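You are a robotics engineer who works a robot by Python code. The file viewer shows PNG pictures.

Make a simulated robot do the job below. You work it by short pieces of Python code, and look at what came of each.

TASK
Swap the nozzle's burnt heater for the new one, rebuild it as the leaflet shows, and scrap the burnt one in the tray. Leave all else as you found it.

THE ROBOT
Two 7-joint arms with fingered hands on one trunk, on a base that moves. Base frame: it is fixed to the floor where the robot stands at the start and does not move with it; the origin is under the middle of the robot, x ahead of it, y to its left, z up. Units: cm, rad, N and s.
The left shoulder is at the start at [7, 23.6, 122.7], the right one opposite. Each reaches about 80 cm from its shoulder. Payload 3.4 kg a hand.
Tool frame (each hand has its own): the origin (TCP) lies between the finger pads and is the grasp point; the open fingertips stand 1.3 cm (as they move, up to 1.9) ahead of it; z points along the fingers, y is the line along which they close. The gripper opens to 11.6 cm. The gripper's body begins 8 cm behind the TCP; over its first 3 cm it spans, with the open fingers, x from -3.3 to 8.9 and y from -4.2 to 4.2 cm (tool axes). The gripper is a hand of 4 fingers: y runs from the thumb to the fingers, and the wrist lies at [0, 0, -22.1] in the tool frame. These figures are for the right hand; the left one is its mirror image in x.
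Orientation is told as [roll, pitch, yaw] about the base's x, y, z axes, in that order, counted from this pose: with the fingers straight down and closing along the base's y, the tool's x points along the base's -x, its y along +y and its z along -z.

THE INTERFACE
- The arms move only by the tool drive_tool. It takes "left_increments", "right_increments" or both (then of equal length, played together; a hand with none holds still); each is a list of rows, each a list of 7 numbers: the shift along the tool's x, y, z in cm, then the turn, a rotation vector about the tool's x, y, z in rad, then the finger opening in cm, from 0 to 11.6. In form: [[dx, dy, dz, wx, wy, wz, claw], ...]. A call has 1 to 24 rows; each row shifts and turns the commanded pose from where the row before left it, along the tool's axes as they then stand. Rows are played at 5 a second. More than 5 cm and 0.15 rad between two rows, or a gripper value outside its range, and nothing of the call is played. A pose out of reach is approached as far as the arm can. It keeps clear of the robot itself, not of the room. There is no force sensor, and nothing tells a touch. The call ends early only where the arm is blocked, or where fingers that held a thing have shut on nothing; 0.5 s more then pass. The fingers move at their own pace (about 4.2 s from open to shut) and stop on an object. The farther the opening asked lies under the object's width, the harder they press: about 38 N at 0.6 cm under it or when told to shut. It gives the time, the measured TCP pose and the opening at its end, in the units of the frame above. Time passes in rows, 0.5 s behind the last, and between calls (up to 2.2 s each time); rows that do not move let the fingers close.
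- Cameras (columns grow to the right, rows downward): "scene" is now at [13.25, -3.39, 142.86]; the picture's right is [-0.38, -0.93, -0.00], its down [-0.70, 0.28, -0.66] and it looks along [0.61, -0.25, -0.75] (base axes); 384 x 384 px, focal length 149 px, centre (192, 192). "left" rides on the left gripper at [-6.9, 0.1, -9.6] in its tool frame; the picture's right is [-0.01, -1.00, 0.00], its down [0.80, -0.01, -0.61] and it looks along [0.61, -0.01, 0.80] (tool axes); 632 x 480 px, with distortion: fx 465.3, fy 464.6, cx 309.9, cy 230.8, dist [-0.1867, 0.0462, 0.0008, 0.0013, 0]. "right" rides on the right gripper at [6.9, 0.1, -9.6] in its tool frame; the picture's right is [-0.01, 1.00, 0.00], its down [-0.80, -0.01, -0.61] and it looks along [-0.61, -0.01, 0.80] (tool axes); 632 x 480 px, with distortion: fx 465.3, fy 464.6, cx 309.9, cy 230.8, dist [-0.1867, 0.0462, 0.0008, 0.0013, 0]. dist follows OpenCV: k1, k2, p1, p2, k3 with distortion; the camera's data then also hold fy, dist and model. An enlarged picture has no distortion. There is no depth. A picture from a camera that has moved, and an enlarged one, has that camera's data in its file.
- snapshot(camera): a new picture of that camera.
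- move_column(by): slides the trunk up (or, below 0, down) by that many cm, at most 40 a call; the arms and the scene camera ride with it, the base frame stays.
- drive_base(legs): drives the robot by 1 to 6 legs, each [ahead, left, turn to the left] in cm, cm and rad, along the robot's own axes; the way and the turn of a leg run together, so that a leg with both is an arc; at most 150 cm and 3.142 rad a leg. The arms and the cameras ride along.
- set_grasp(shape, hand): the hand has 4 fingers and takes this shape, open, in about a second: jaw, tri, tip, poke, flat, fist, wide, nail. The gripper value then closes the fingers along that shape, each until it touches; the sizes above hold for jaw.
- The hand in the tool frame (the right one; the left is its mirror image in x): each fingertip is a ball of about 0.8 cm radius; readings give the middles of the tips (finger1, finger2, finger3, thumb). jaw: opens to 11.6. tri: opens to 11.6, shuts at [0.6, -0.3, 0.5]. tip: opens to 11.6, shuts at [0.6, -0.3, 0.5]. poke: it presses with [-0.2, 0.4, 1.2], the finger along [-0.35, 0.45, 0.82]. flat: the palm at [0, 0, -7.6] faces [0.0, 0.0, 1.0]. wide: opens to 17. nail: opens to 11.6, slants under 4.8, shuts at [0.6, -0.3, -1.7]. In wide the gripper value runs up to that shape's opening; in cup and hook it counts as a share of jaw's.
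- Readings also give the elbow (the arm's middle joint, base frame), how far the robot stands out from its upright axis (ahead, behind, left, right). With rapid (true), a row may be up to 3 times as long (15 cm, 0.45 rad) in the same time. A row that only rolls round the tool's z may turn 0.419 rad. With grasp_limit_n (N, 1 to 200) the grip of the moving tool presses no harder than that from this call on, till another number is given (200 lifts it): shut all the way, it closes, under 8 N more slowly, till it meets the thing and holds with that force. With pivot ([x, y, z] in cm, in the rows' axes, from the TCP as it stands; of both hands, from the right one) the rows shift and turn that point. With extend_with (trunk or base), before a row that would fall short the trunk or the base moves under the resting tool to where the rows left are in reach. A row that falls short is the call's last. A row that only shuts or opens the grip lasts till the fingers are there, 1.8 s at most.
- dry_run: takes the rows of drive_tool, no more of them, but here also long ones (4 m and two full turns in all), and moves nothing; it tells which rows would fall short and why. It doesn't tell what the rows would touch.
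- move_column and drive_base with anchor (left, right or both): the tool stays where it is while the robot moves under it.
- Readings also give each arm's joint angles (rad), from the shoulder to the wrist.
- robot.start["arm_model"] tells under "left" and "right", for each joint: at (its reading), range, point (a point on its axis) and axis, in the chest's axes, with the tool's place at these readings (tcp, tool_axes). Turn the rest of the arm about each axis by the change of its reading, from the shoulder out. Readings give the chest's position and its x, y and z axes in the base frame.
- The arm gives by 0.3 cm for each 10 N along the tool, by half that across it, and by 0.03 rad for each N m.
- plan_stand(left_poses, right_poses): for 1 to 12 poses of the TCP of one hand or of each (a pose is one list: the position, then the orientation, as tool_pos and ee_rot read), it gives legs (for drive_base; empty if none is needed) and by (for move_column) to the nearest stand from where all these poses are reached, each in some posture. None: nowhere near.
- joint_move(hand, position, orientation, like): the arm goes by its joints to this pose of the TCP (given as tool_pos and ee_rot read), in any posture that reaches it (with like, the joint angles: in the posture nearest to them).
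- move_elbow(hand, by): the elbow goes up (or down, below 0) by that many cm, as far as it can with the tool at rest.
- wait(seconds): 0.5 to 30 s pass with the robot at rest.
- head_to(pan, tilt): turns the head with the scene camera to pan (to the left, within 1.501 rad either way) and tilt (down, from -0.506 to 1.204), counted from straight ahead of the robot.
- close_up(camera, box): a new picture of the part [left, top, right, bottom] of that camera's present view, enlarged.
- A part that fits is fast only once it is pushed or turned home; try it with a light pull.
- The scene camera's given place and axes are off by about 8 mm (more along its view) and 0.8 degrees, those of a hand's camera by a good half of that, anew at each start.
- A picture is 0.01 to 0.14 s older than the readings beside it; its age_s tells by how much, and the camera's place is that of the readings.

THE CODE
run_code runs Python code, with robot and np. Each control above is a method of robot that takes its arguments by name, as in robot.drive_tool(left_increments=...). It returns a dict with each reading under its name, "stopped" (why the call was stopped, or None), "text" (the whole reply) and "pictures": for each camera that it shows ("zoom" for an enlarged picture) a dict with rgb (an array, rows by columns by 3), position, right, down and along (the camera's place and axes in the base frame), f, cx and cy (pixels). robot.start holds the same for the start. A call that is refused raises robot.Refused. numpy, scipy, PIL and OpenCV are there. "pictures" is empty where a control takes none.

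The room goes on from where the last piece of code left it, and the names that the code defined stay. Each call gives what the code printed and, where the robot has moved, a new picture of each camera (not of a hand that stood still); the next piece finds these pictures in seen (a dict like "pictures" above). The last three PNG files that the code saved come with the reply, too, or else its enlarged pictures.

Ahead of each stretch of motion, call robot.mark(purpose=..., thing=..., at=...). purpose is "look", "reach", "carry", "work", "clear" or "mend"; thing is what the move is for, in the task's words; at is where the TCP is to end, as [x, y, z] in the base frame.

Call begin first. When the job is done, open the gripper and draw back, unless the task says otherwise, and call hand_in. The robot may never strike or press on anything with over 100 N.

Request:
begin()

```text
The code runs in /workdir/runs/start0.
time: 0.0
left_tool_pos: [53.69, 2.9, 108.4]
left_ee_rot: [0.003, 0.001, 0.0]
left_grip_width: 11.59
left_shape: jaw
left_fingertips: [[-1.96, 6.57, 0.48], [1.87, 6.64, 0.48], [1.91, -6.6, 0.45], [-1.86, -6.59, 0.56]]
left_joint angles: [1.611, 0.187, -1.36, 1.162, -1.623, 1.785, -0.597]
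left_elbow: [34.17, 25.79, 124.2]
right_tool_pos: [32.42, -33.56, 112.74]
right_ee_rot: [0.001, 0.0, -0.001]
right_grip_width: 11.62
right_shape: jaw
right_fingertips: [[1.92, 6.56, 0.57], [-1.92, 6.64, 0.44], [-1.89, -6.63, 0.5], [1.9, -6.58, 0.53]]
right_joint angles: [0.393, 1.803, -0.017, 2.272, -1.157, 1.712, 2.253]
right_elbow: [7.17, -50.15, 129.67]
trunk travel left (down, up): [-73.4, 20.6]
robot x, y, heading: [0.31, -0.07, -0.0]
stands out: [63.3, 26.3, 32.9, 57.7]
chest position: [0.33, -0.14, 122.71]
chest axes: [[1.0, 0.0, -0.0025], [0.0, 1.0, 0.0013], [0.0025, -0.0013, 1.0]]
head pan, tilt: [-0.386, 0.846]
at 0 s; pictures: scene, right, left
```

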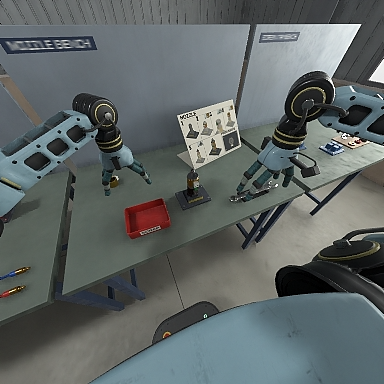

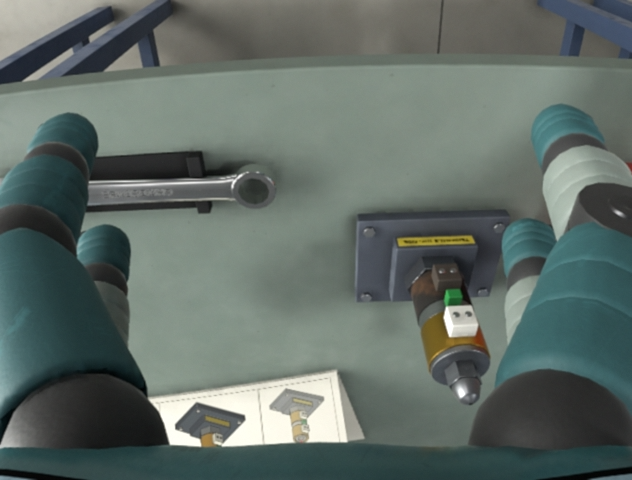

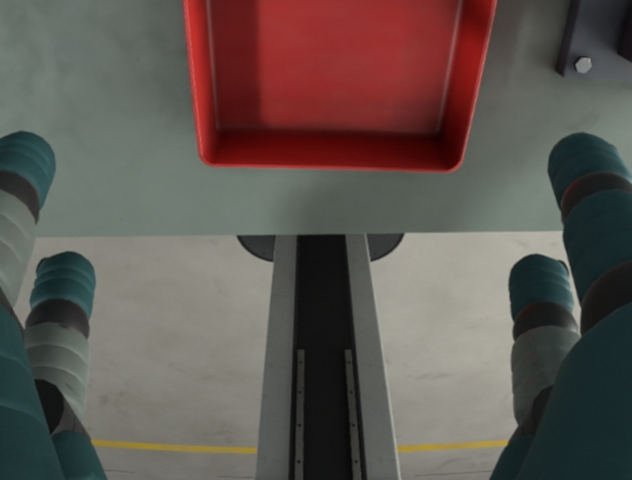

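```python
from PIL import Image
import cv2
def save(p,name,scale=1):
    im=Image.fromarray(p['rgb'] if isinstance(p,dict) else p)
    if scale!=1: im=im.resize((int(im.width*scale),int(im.height*scale)),Image.LANCZOS)
    im.save(name)
r=robot.close_up(camera='scene',box=[172,95,248,171]); 
z1=r['pictures']['zoom']; print(r['text']); print(z1['rgb'].shape); save(z1,'leaf.png',2)
r=robot.close_up(camera='scene',box=[162,155,226,219]); z2=r['pictures']['zoom']; save(z2,'noz.png',2)
r=robot.close_up(camera='scene',box=[80,130,208,258]); z3=r['pictures']['zoom']; save(z3,'left.png',2)
print(robot.start.keys()); print(robot.start['arm_model'])
```

```text
5.05 times; it has an f, cx and cy of its own
(384, 384, 3)
dict_keys(['stopped', 'text', 'time', 'left_tool_pos', 'left_ee_rot', 'left_grip_width', 'left_shape', 'left_fingertips', 'left_joint angles', 'left_elbow', 'right_tool_pos', 'right_ee_rot', 'right_grip_width', 'right_shape', 'right_fingertips', 'right_joint angles', 'right_elbow', 'trunk travel left (down, up)', 'robot x, y, heading', 'stands out', 'chest position', 'chest axes', 'head pan, tilt', 'pictures', 'arm_model'])
{'left': {'at': [1.61059, 0.18692, -1.36031, 1.16187, -1.62316, 1.78495, -0.59743], 'range': [[-1.15192, 2.96706], [-0.40143, 2.56563], [-2.56563, 2.56563], [0.03491, 2.51327], [-2.86234, 2.86234], [-2.00713, 2.00713], [-3.00197, 3.00197]], 'point': [[6.7, 17.08, 0.0], [6.7, 23.77, -0.01], [14.75, 25.29, 0.33], [34.04, 26.1, 1.75], [41.76, 19.84, 3.71], [53.09, 3.17, 8.17], [53.11, 3.17, 2.67]], 'axis': [[0.0, -1.0, 0.0013], [-0.0422, 0.0013, 0.9991], [-0.9817, -0.1859, -0.0413], [0.0801, -0.2065, -0.9752], [-0.5488, 0.8075, -0.2161], [0.8268, 0.5625, 0.0024], [-0.004, 0.0017, 1.0]], 'slides': [False, False, False, False, False, False, False],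 'tcp': [53.17, 3.14, -13.98], 'tool_axes': [[-1.0, 0.0, -0.004], [0.0, 1.0, -0.0017], [0.004, -0.0017, -1.0]]}, 'right': {'at': [0.39235, 1.80362, -0.01798, 2.2719, -1.15733, 1.71199, 2.25339], 'range': [[-1.15192, 2.96706], [-0.40143, 2.56563], [-2.56563, 2.56563], [0.03491, 2.51327], [-2.86234, 2.86234], [-2.00713, 2.00713], [-3.00197, 3.00197]], 'point': [[6.7, -16.76, 0.05], [6.7, -23.45, 0.06], [5.97, -31.43, 1.81], [6.94, -50.07, 6.97], [15.92, -46.14, 9.51], [31.76, -33.24, 12.47], [31.78, -33.25, 6.97]], 'axis': [[0.0, -1.0, 0.0013], [-0.9231, -0.0005, -0.3846], [-0.0887, -0.9728, 0.2142], [-0.3575, 0.2318, 0.9047], [0.7676, 0.6247, 0.1433], [-0.6308, 0.776, -0.004], [0.0045, -0.0014, -1.0]], 'slides': [False, False, False, False, False, False, False], 'tcp': [31.86, -33.28, -9.67], 'tool_axes': [[-1.0, 0.0001, -0.0045], [0.0001, 1.0, -0.0014], [0.0045, -0.0014, -1.0]]}}
at 0 s; pictures: leaf.png, noz.png, left.png
```

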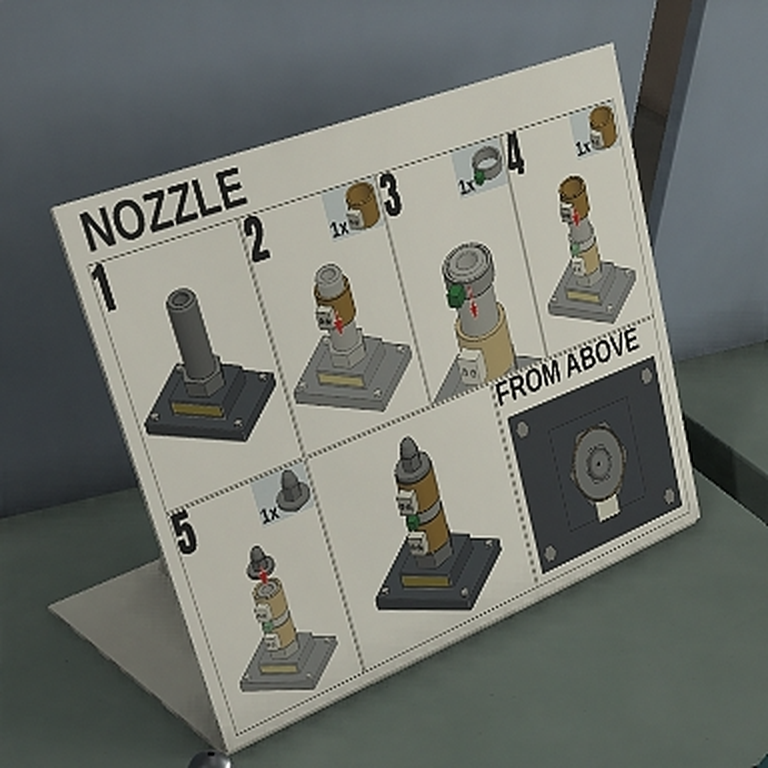

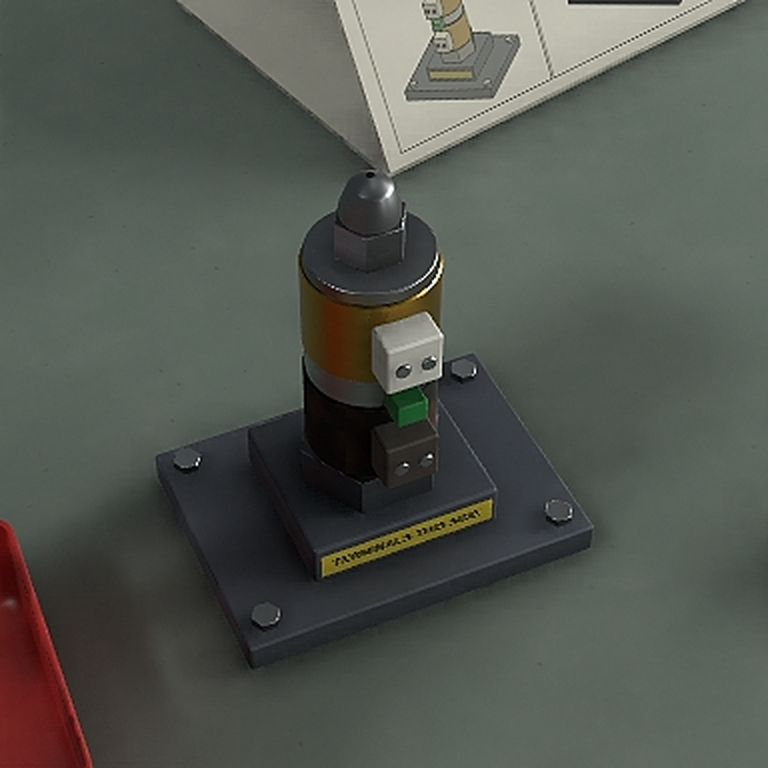

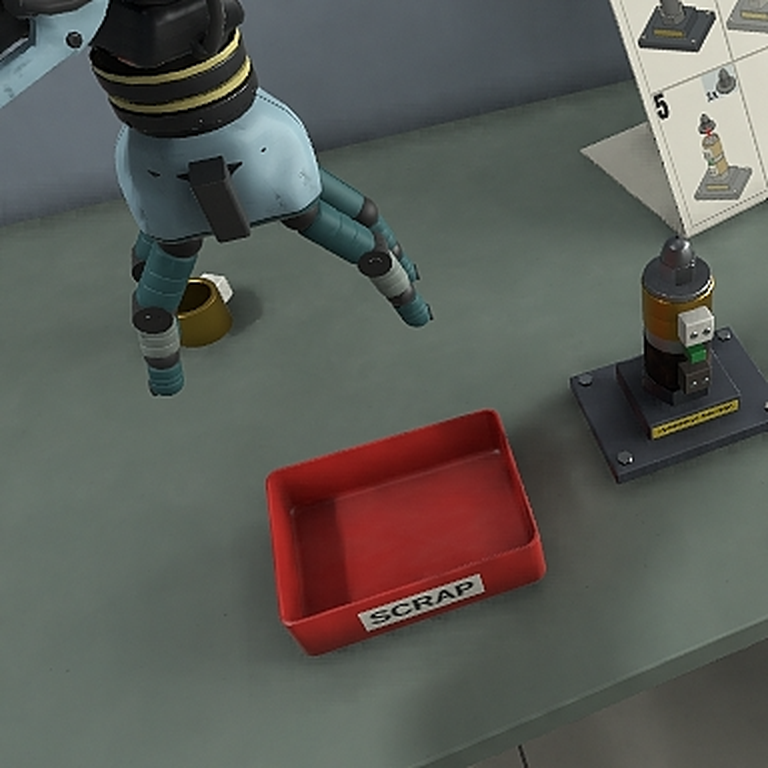

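```python
def cu(cam,box,name=None,scale=2):
    r=robot.close_up(camera=cam,box=box); z=r['pictures']['zoom']
    if name: save(z,name,scale)
    return z
a=cu('scene',[194,100,242,148],'a.png',2.5)
b=cu('scene',[186,126,242,172],'b.png',2.5)
c=cu('scene',[220,155,290,225],'c.png',2.5)
for k,p in robot.start['pictures'].items(): print(k,{kk:vv for kk,vv in p.items() if kk!='rgb'})
print({kk:vv for kk,vv in c.items() if kk!='rgb'})
```

```text
scene {'position': array([ 13.25,  -3.39, 142.86]), 'right': array([-3.761e-01, -9.266e-01, -3.000e-04]), 'down': array([-0.6954,  0.2825, -0.6608]), 'along': array([ 0.6123, -0.2484, -0.7506]), 'f': 148.8, 'cx': 192.0, 'cy': 192.0, 'age_s': 0.024}
right {'position': array([ 25.44, -33.5 , 122.37]), 'right': array([0.0093, 1.    , 0.0015]), 'down': array([ 0.7948, -0.0084,  0.6067]), 'along': array([ 0.6067, -0.0045, -0.7948]), 'f': 465.3, 'cx': 309.9, 'cy': 230.8, 'fy': 464.6, 'dist': array([-0.1867,  0.0462,  0.0008,  0.0013,  0.    ]), 'model': 'radial', 'age_s': 0.041}
left {'position': array([ 60.61,   2.8 , 118.17]), 'right': array([ 0.0099, -1.    , -0.0013]), 'down': array([-0.7941, -0.0087,  0.6076]), 'along': array([-0.6076, -0.0049, -0.7943]), 'f': 465.3, 'cx': 309.9, 'cy': 230.8, 'fy': 464.6, 'dist': array([-0.1867,  0.0462,  0.0008,  0.0013,  0.    ]), 'model': 'radial', 'age_s': 0.052}
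{'position': array([ 13.25,  -3.39, 142.86]), 'right': array([-3.761e-01, -9.266e-01, -3.000e-04]), 'down': array([-0.6954,  0.2825, -0.6608]), 'along': array([ 0.6123, -0.2484, -0.7506]), 'f': 816.1, 'cx': -153.6, 'cy': 203.0, 'age_s': 0.024}
at 0 s; pictures: a.png, b.png, c.png
```

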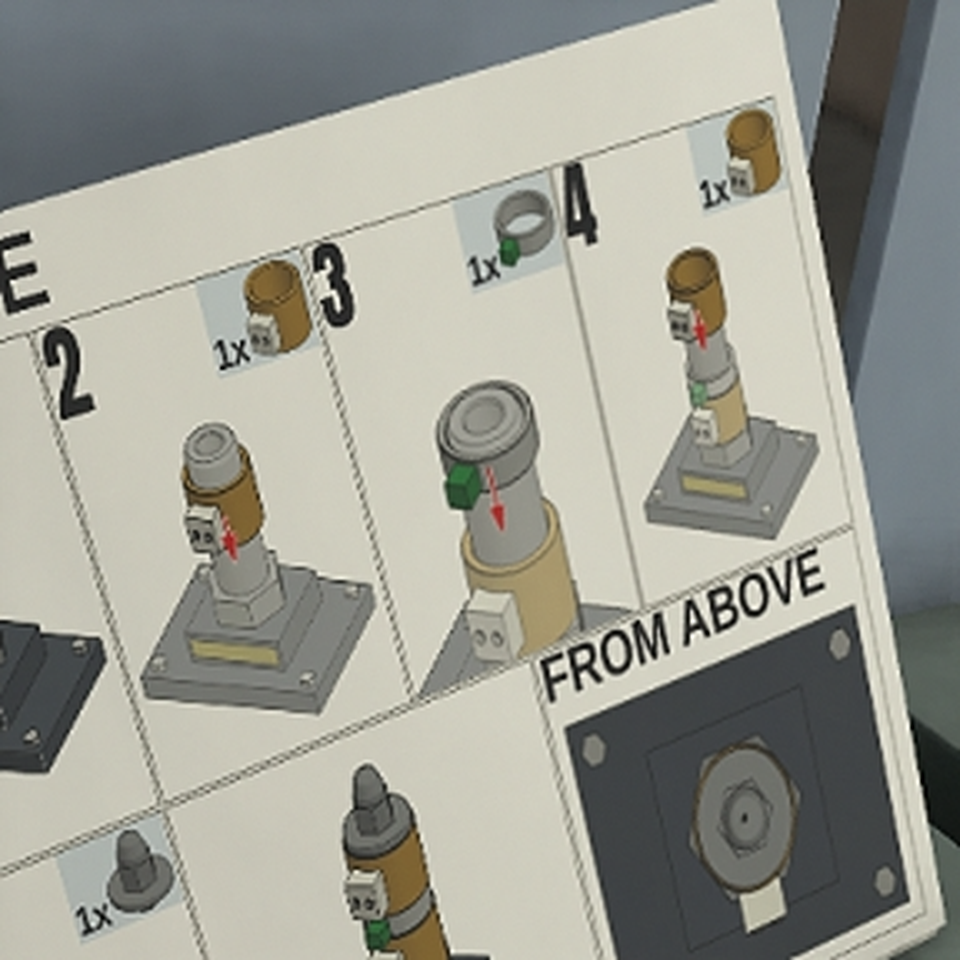

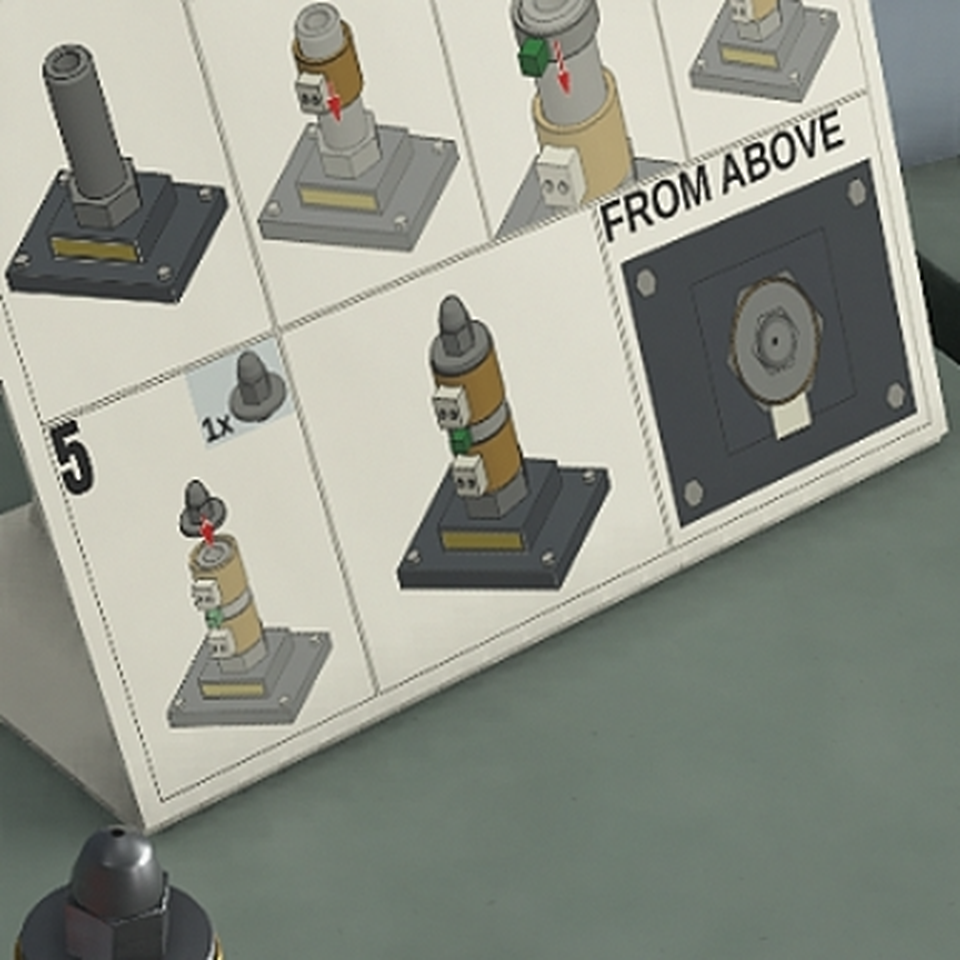

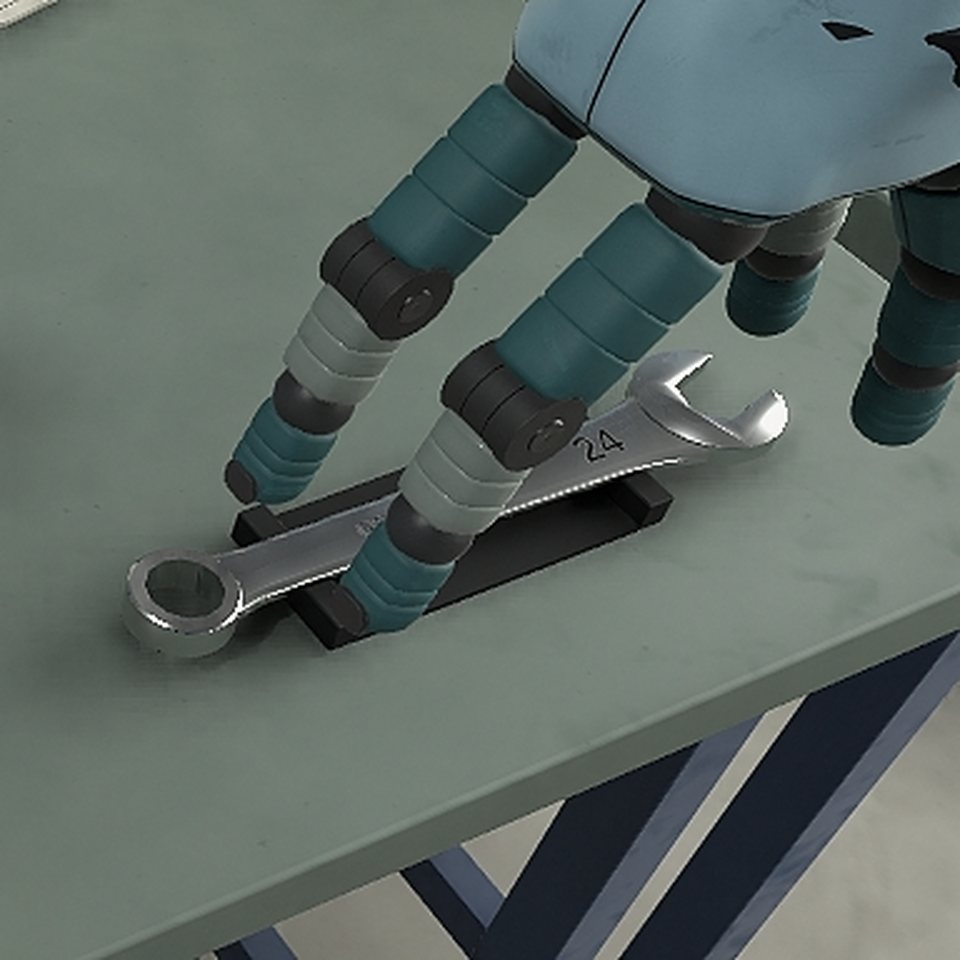

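```python
rn=cu('right',[340,195,540,415],'a.png',1.5)
rs=cu('right',[80,110,300,260],'b.png',1.5)
sh=cu('scene',[85,150,149,214],'c.png',2)
print(rn['rgb'].shape,{kk:vv for kk,vv in rn.items() if kk!='rgb'})
```

```text
(479, 632, 3) {'position': array([ 25.44, -33.5 , 122.37]), 'right': array([0.0093, 1.    , 0.0015]), 'down': array([ 0.7948, -0.0084,  0.6067]), 'along': array([ 0.6067, -0.0045, -0.7948]), 'f': 939.6, 'cx': 34.5, 'cy': 76.1, 'age_s': 0.041}
at 0 s; pictures: a.png, b.png, c.png
```

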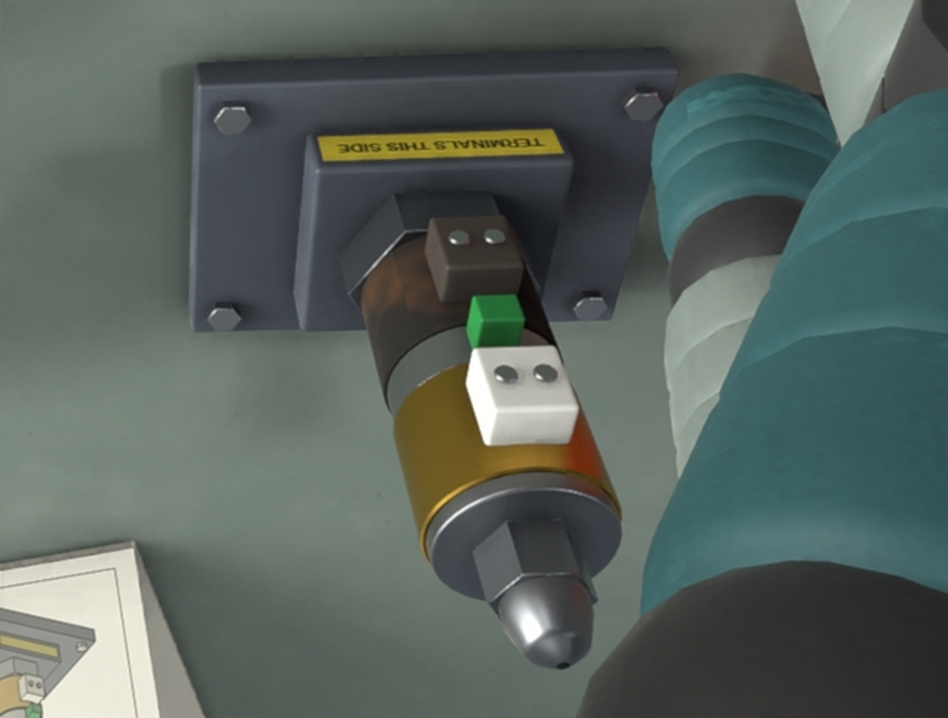

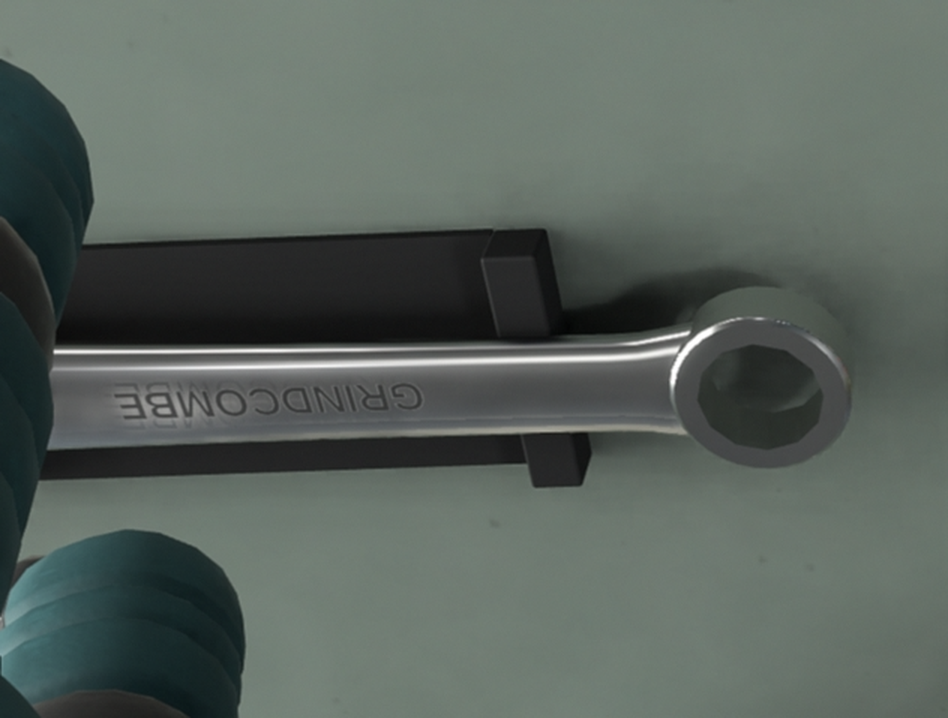

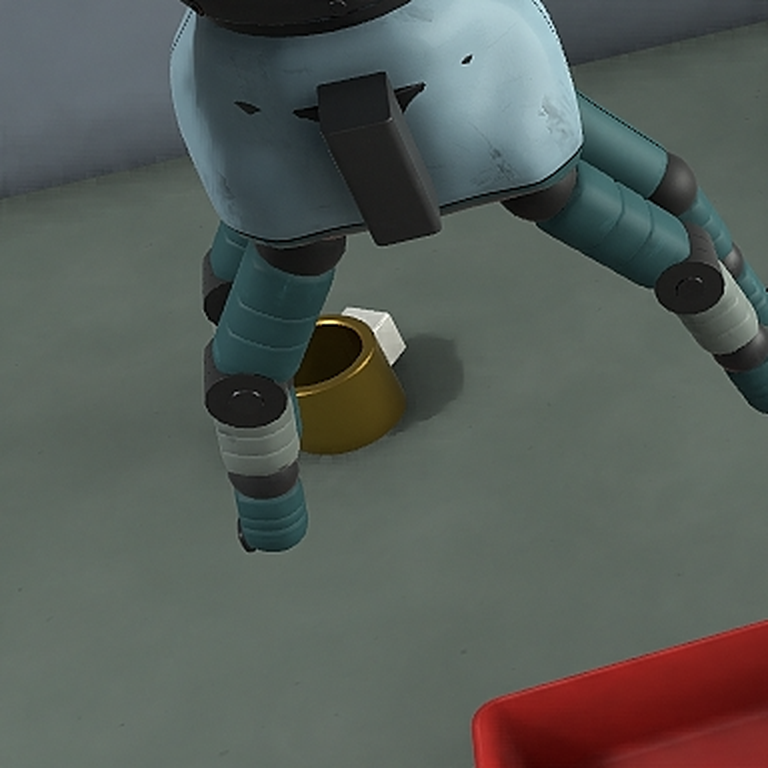

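```python
def ray(p,uv):
    u,v=uv
    if 'dist' in p and p.get('dist') is not None:
        K=np.array([[p['f'],0,p['cx']],[0,p.get('fy',p['f']),p['cy']],[0,0,1]])
        x,y=cv2.undistortPoints(np.array([[[u,v]]],float),K,np.array(p['dist'],float)).ravel()
    else:
        x=(u-p['cx'])/p['f']; y=(v-p['cy'])/p.get('fy',p['f'])
    d=np.array(p['along'])+x*np.array(p['right'])+y*np.array(p['down'])
    return np.array(p['position'],float),d/np.linalg.norm(d)
def proj(p,P):
    P=np.atleast_2d(np.array(P,float))-np.array(p['position'])
    X=P@np.array(p['right']);Y=P@np.array(p['down']);Z=P@np.array(p['along'])
    x=X/Z;y=Y/Z
    if p.get('dist') is not None:
        k1,k2,p1,p2,k3=p['dist']; r2=x*x+y*y; k=1+k1*r2+k2*r2**2+k3*r2**3
        x,y=x*k+2*p1*x*y+p2*(r2+2*x*x), y*k+p1*(r2+2*y*y)+2*p2*x*y
    return np.stack([p['cx']+p['f']*x,p['cy']+p.get('fy',p['f'])*y],1)
def tri(*obs):
    A=np.zeros((3,3));b=np.zeros(3);rs_=[]
    for p,uv in obs:
        o,d=ray(p,uv);M=np.eye(3)-np.outer(d,d);A+=M;b+=M@o;rs_.append((o,M))
    X=np.linalg.solve(A,b)
    return X.round(2),[round(float(np.linalg.norm(M@(X-o))),2) for o,M in rs_]
def onz(p,uv,z):
    o,d=ray(p,uv);return (o+d*(z-o[2])/d[2]).round(2)
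A=np.array
for n,a_,b_ in [('tip',(370,175),(563,664)),('FL',(265,613),(644,104)),('FR',(559,509),(231,119)),('BL',(187,458),(590,308)),('BR',(464,368),(224,318)),
 ('w screw L',(403,371),(545,373)),('w screw R',(429,363),(506,374)),('b screw L',(402,468),(495,237)),('b screw R',(427,460),(458,238)),
 ('plate FR top',(594,528),(197,85)),('plate FR bot',(590,546),(198,63)),('plate BR top',(474,353),(190,331))]:
    print(n,tri((z2,A(a_)/2),(rn,A(b_)/1.5)))
print('ring',tri((c,A((184,586))/2.5),(rs,A((762,395))/1.5)))
L0=robot.start['pictures']['left']
print('FL bolt L',tri((z2,A((265,613))/2),(L0,(583,65))),tri((rn,A((644,104))/1.5),(L0,(583,65))))
```

```text
tip (array([ 56.73, -21.4 , 103.35]), [0.06, 0.06])
FL (array([ 52.05, -15.19,  87.2 ]), [0.02, 0.02])
FR (array([ 52.62, -28.03,  87.  ]), [0.06, 0.06])
BL (array([ 60.78, -14.94,  87.26]), [0.15, 0.15])
BR (array([ 61.21, -27.69,  87.18]), [0.15, 0.15])
w screw L (array([ 52.77, -21.05,  97.64]), [0.03, 0.03])
w screw R (array([ 52.79, -22.05,  97.64]), [0.04, 0.04])
b screw L (array([ 52.69, -21.06,  92.53]), [0.05, 0.05])
b screw R (array([ 52.74, -22.1 ,  92.49]), [0.06, 0.06])
plate FR top (array([ 51.57, -29.12,  86.53]), [0.09, 0.09])
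plate FR bot (array([ 51.48, -29.  ,  85.49]), [0.08, 0.08])
plate BR top (array([ 62.46, -28.77,  86.56]), [0.18, 0.18])
ring (array([ 47.39, -38.58,  87.73]), [0.01, 0.01])
FL bolt L (array([ 51.98, -15.57,  87.78]), [0.55, 0.55]) (array([ 51.88, -15.78,  87.93]), [0.4, 0.4])
at 0 s; pictures: none, as the robot has not moved
```

```python
rt=cu('right',[410,315,520,415],'a.png',2)
st=cu('scene',[179,167,207,195],'b.png',3)
rr=cu('right',[205,150,305,225],'c.png',2)
print(rt['f'],st['f'],rr['f'])
```

```text
1986.3 2040.3 2888.2
at 0 s; pictures: a.png, b.png, c.png
```

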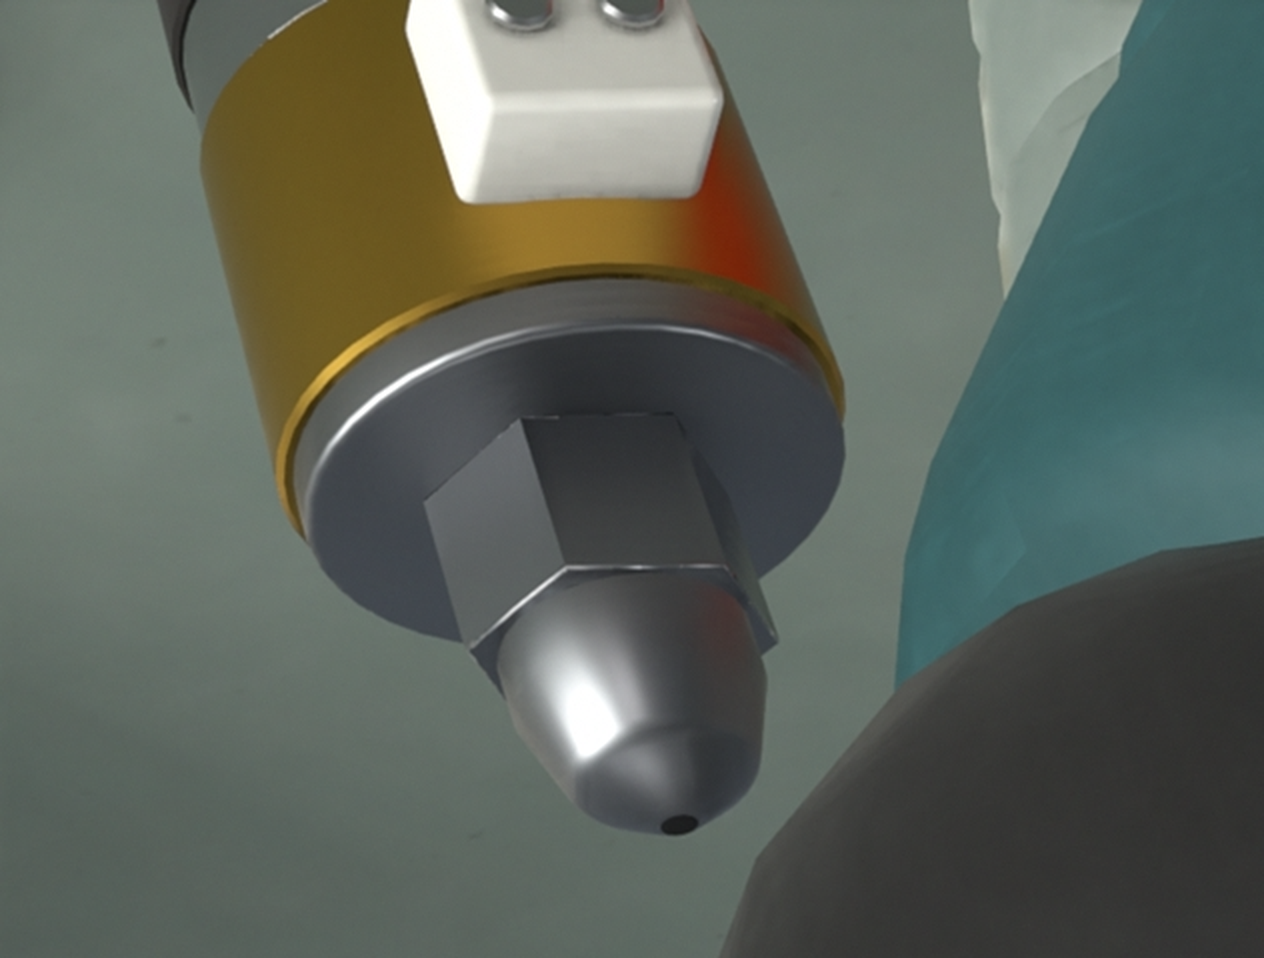

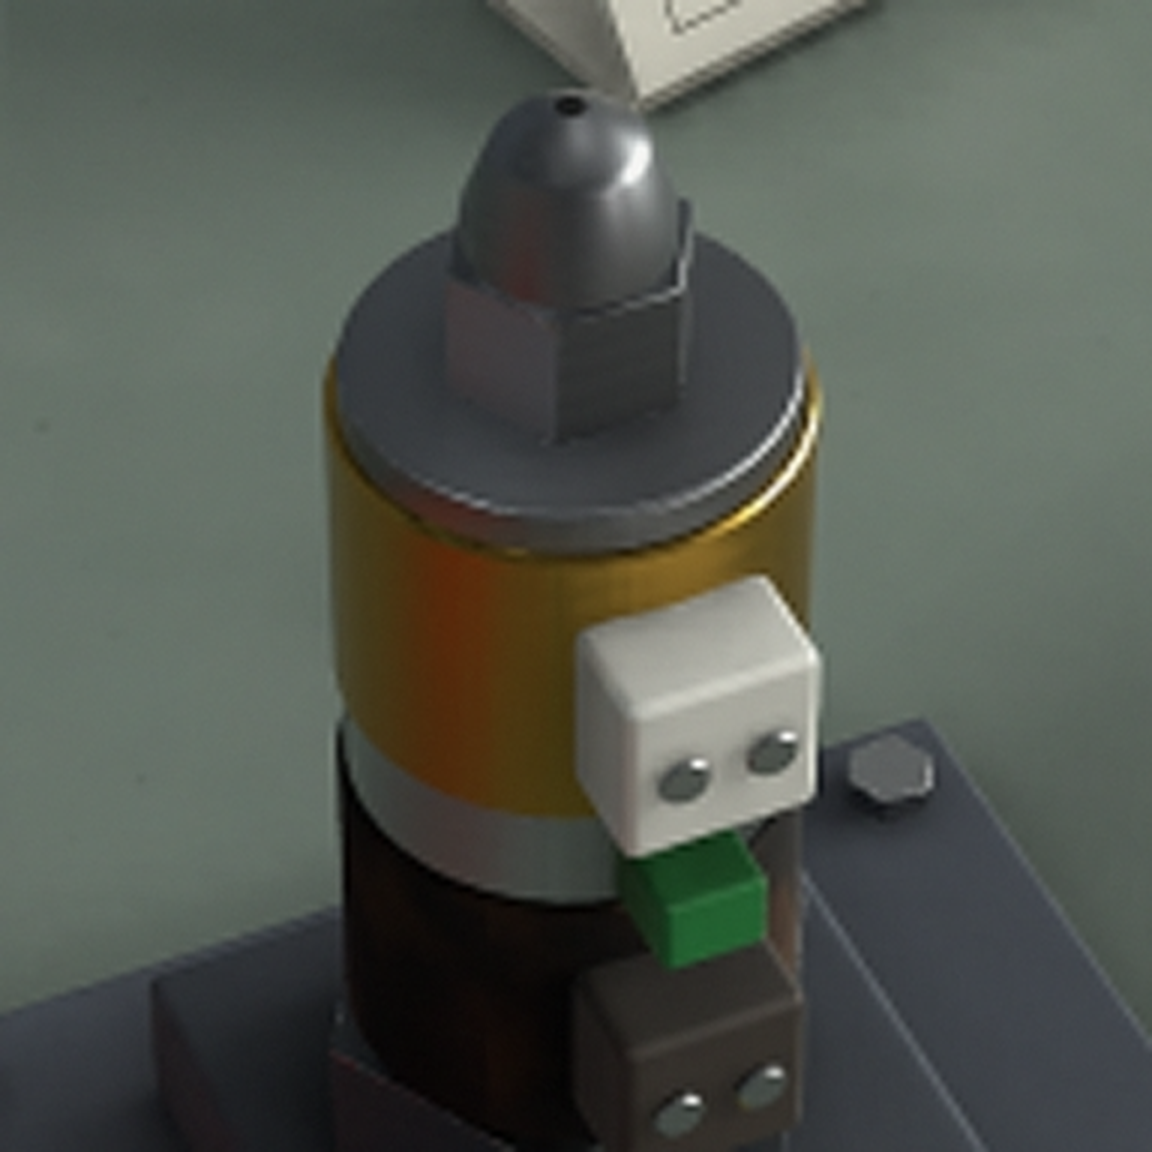

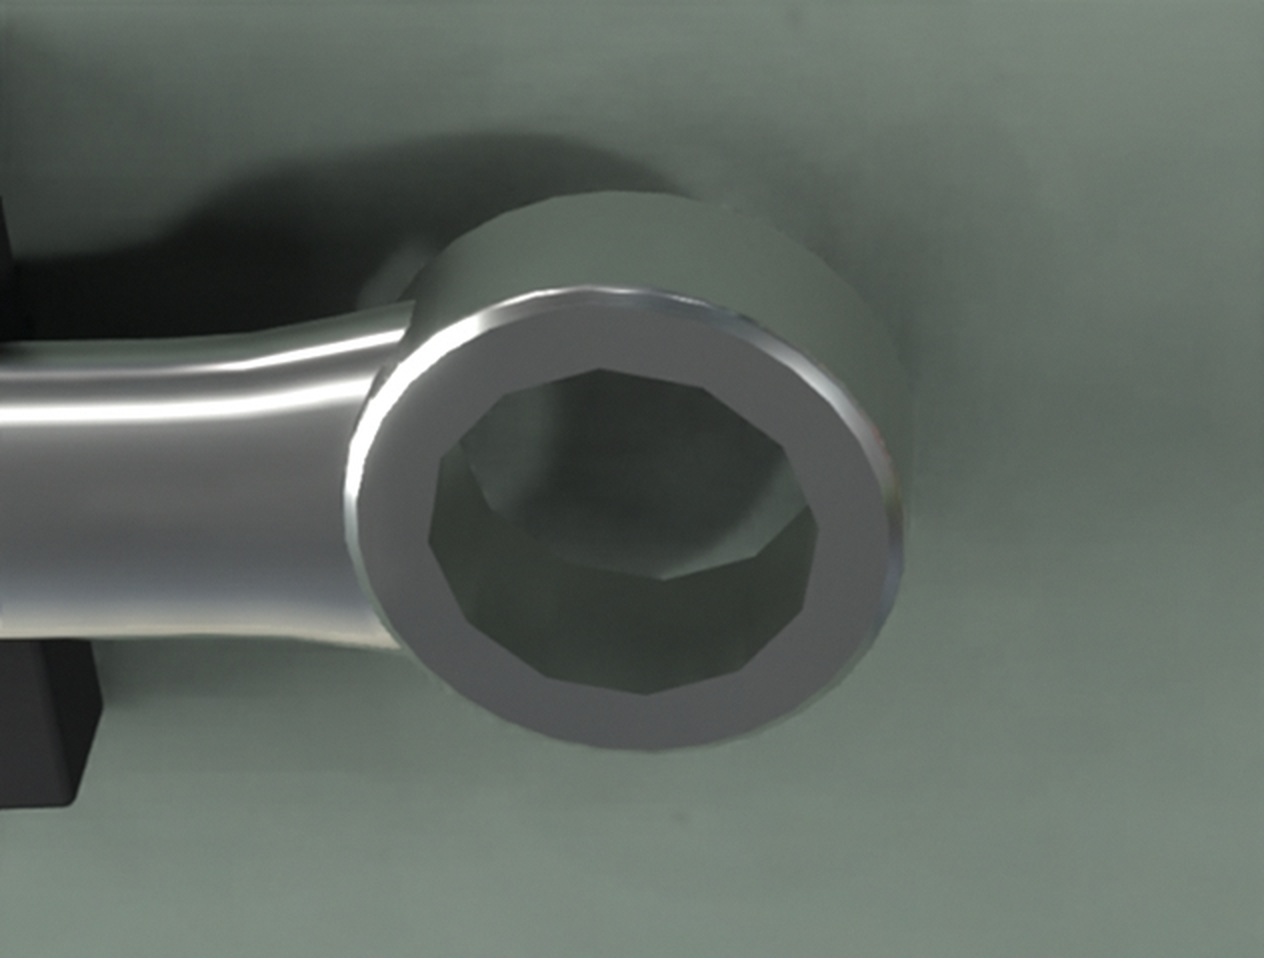

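```python
for n,a_,b_ in [('tip',(570,105),(679,824)),('hex top FL',(555,314),(725,568)),('hex top FR',(680,287),(567,568)),('hex top R',(690,203),(471,646)),('hex top L',(446,274),(777,641)),
 ('hex bot FL',(555,442),(677,413)),('hex bot FR',(678,408),(521,418)),
 ('blk top FL',(634,712),(722,97)),('blk top FR',(820,660),(490,100))]:
    print(n,tri((st,A(a_)/3),(rt,A(b_)/2)))
pts=[onz(rr,A(q)/2,87.7) for q in [(600,368),(703,387),(783,447),(818,528),(803,611),(740,671),(645,694),(546,677),(467,621),(429,541),(440,459),(504,394)]]
pts=A(pts);print(pts.mean(0),np.linalg.norm(pts-pts.mean(0),axis=1))
from scipy.optimize import least_squares
def circ(cx,cy,z,r,n=200):
    t=np.linspace(0,2*np.pi,n);return np.stack([cx+r*np.cos(t),cy+r*np.sin(t),np.full(n,z)],1)
def overlay(p,curves,name,scale=2,cols=None):
    im=cv2.resize(p['rgb'],None,fx=scale,fy=scale,interpolation=cv2.INTER_CUBIC)
    for i,cv in enumerate(curves):
        uv=proj(p,cv)*scale
        col=(cols or [(255,0,0),(0,255,0),(0,255,255),(255,255,0),(255,0,255)])[i%(len(cols) if cols else 5)]
        if len(uv)==1: cv2.drawMarker(im,tuple(uv[0].astype(int).tolist()),col,cv2.MARKER_CROSS,14,1)
        else: cv2.polylines(im,[(uv*16).astype(np.int32)],False,col,1,cv2.LINE_AA,4)
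    Image.fromarray(im).save(name)
cx0,cy0=56.7,-21.4
cs=[circ(cx0,cy0,z,r) for z,r in [(99.65,2.4),(99.1,2.55),(95.3,2.55),(93.95,2.55),(90.2,2.55)]]
overlay(rn,cs,'a.png');overlay(z2,cs,'b.png',3)
```

```text
tip (array([ 56.73, -21.41, 103.38]), [0.07, 0.07])
hex top FL (array([ 55.57, -20.78, 101.71]), [0.02, 0.02])
hex top FR (array([ 55.57, -22.14, 101.66]), [0.05, 0.05])
hex top R (array([ 56.76, -22.75, 101.63]), [0.06, 0.06])
hex top L (array([ 56.68, -20.05, 101.64]), [0.07, 0.07])
hex bot FL (array([ 55.49, -20.75, 100.11]), [0.06, 0.06])
hex bot FR (array([ 55.54, -22.13, 100.08]), [0.08, 0.08])
blk top FL (array([ 52.83, -20.52,  98.75]), [0.03, 0.03])
blk top FR (array([ 52.84, -22.57,  98.73]), [0.05, 0.05])
[ 47.4725     -38.62333333  87.7       ] [1.37329313 1.37731648 1.38127985 1.38398604 1.39764708 1.38405227
 1.35819145 1.37450622 1.37816933 1.38717364 1.39361067 1.37625725]
at 0 s; pictures: a.png, b.png
```

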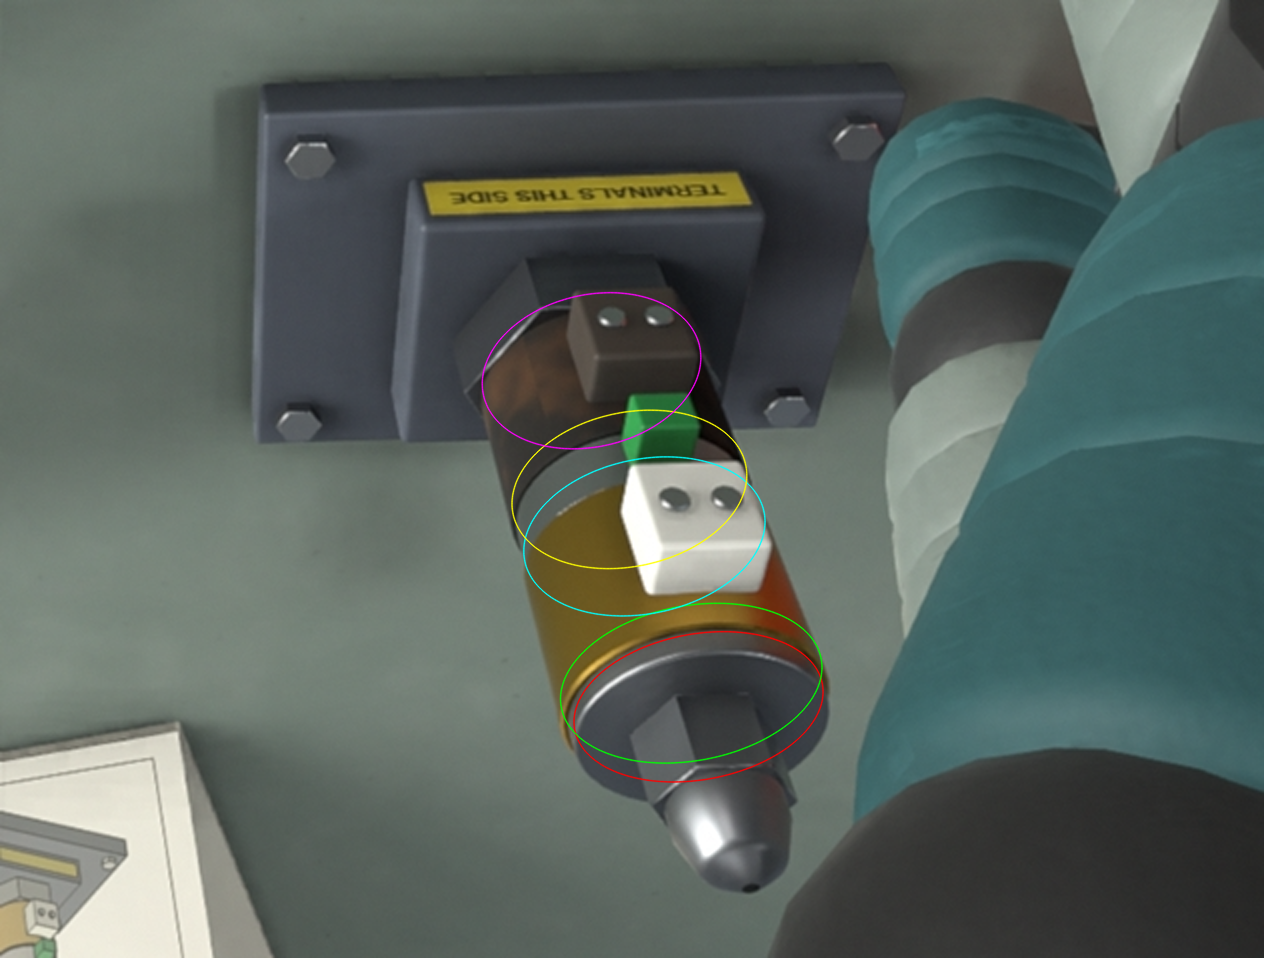

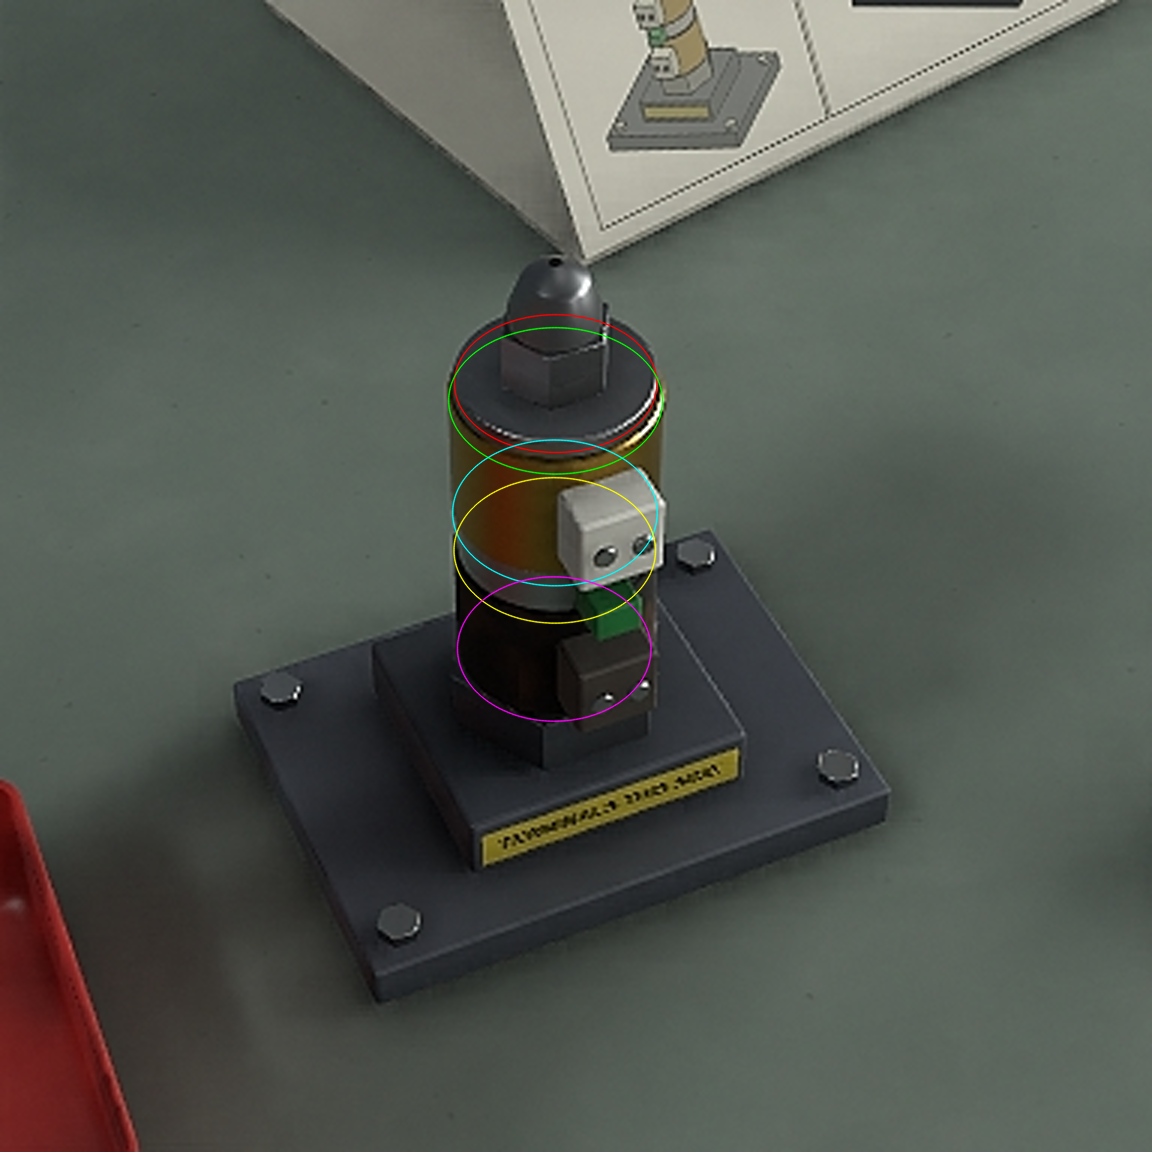

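```python
ZT=85.45
S0=robot.start['pictures']['scene'];R0=robot.start['pictures']['right']
print('new heater top ctr',onz(sh,A((320,355))/2,ZT+3.8),'bottom front',onz(sh,A((330,454))/2,ZT))
print('block corners',onz(sh,A((345,307))/2,ZT+3.0),onz(sh,A((387,312))/2,ZT+3.0),onz(sh,A((407,346))/2,ZT+0.8))
print('leaf',onz(z1,A((229,753))/2,ZT),onz(z1,A((699,520))/2,ZT),onz(z1,A((49,607))/2,ZT))
print('tray',tri((z3,A((281,624))/2),(L0,(203,165))),tri((z3,A((541,539))/2),(L0,(458,170))))
print([onz(z3,A(q)/2,ZT+4.5) for q in [(281,624),(541,539),(497,408),(265,474)]])
print('table edge',[onz(S0,q,ZT) for q in [(62,294),(190,240),(303,192)]],[onz(R0,q,ZT) for q in [(20,92),(316,66),(600,66)]],[onz(L0,q,ZT) for q in [(50,236),(540,232)]])
nh=onz(sh,A((320,355))/2,ZT+3.8)
overlay(sh,[circ(nh[0],nh[1],ZT+3.8,2.55),circ(nh[0],nh[1],ZT+3.8,2.0),circ(nh[0],nh[1],ZT,2.55)],'a.png',3)
save(S0,'b.png',3)
```

```text
new heater top ctr [80.6  14.22 89.25] bottom front [78.57 15.35 85.45]
block corners [84.47 13.3  88.45] [83.41 11.57 88.45] [83.49 11.48 86.25]
leaf [ 75.95 -30.53  85.45] [ 86.62 -70.5   85.45] [ 93.83 -25.33  85.45]
tray (array([45.37,  9.8 , 91.05]), [0.07, 0.07]) (array([45.17, -7.14, 91.07]), [0.23, 0.23])
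[array([46.04, 10.01, 89.95]), array([45.78, -6.99, 89.95]), array([58.04, -7.16, 89.95]), array([58.37,  9.83, 89.95])]
table edge [array([35.4 , 32.62, 85.45]), array([ 36.66, -12.02,  85.45]), array([ 38.62, -75.24,  85.45])] [array([ 37.93, -59.12,  85.45]), array([ 36.99, -33.07,  85.45]), array([36.16, -8.86, 85.45])] [array([34.7 , 27.39, 85.45]), array([ 35.68, -18.75,  85.45])]
at 0 s; pictures: a.png, b.png
```

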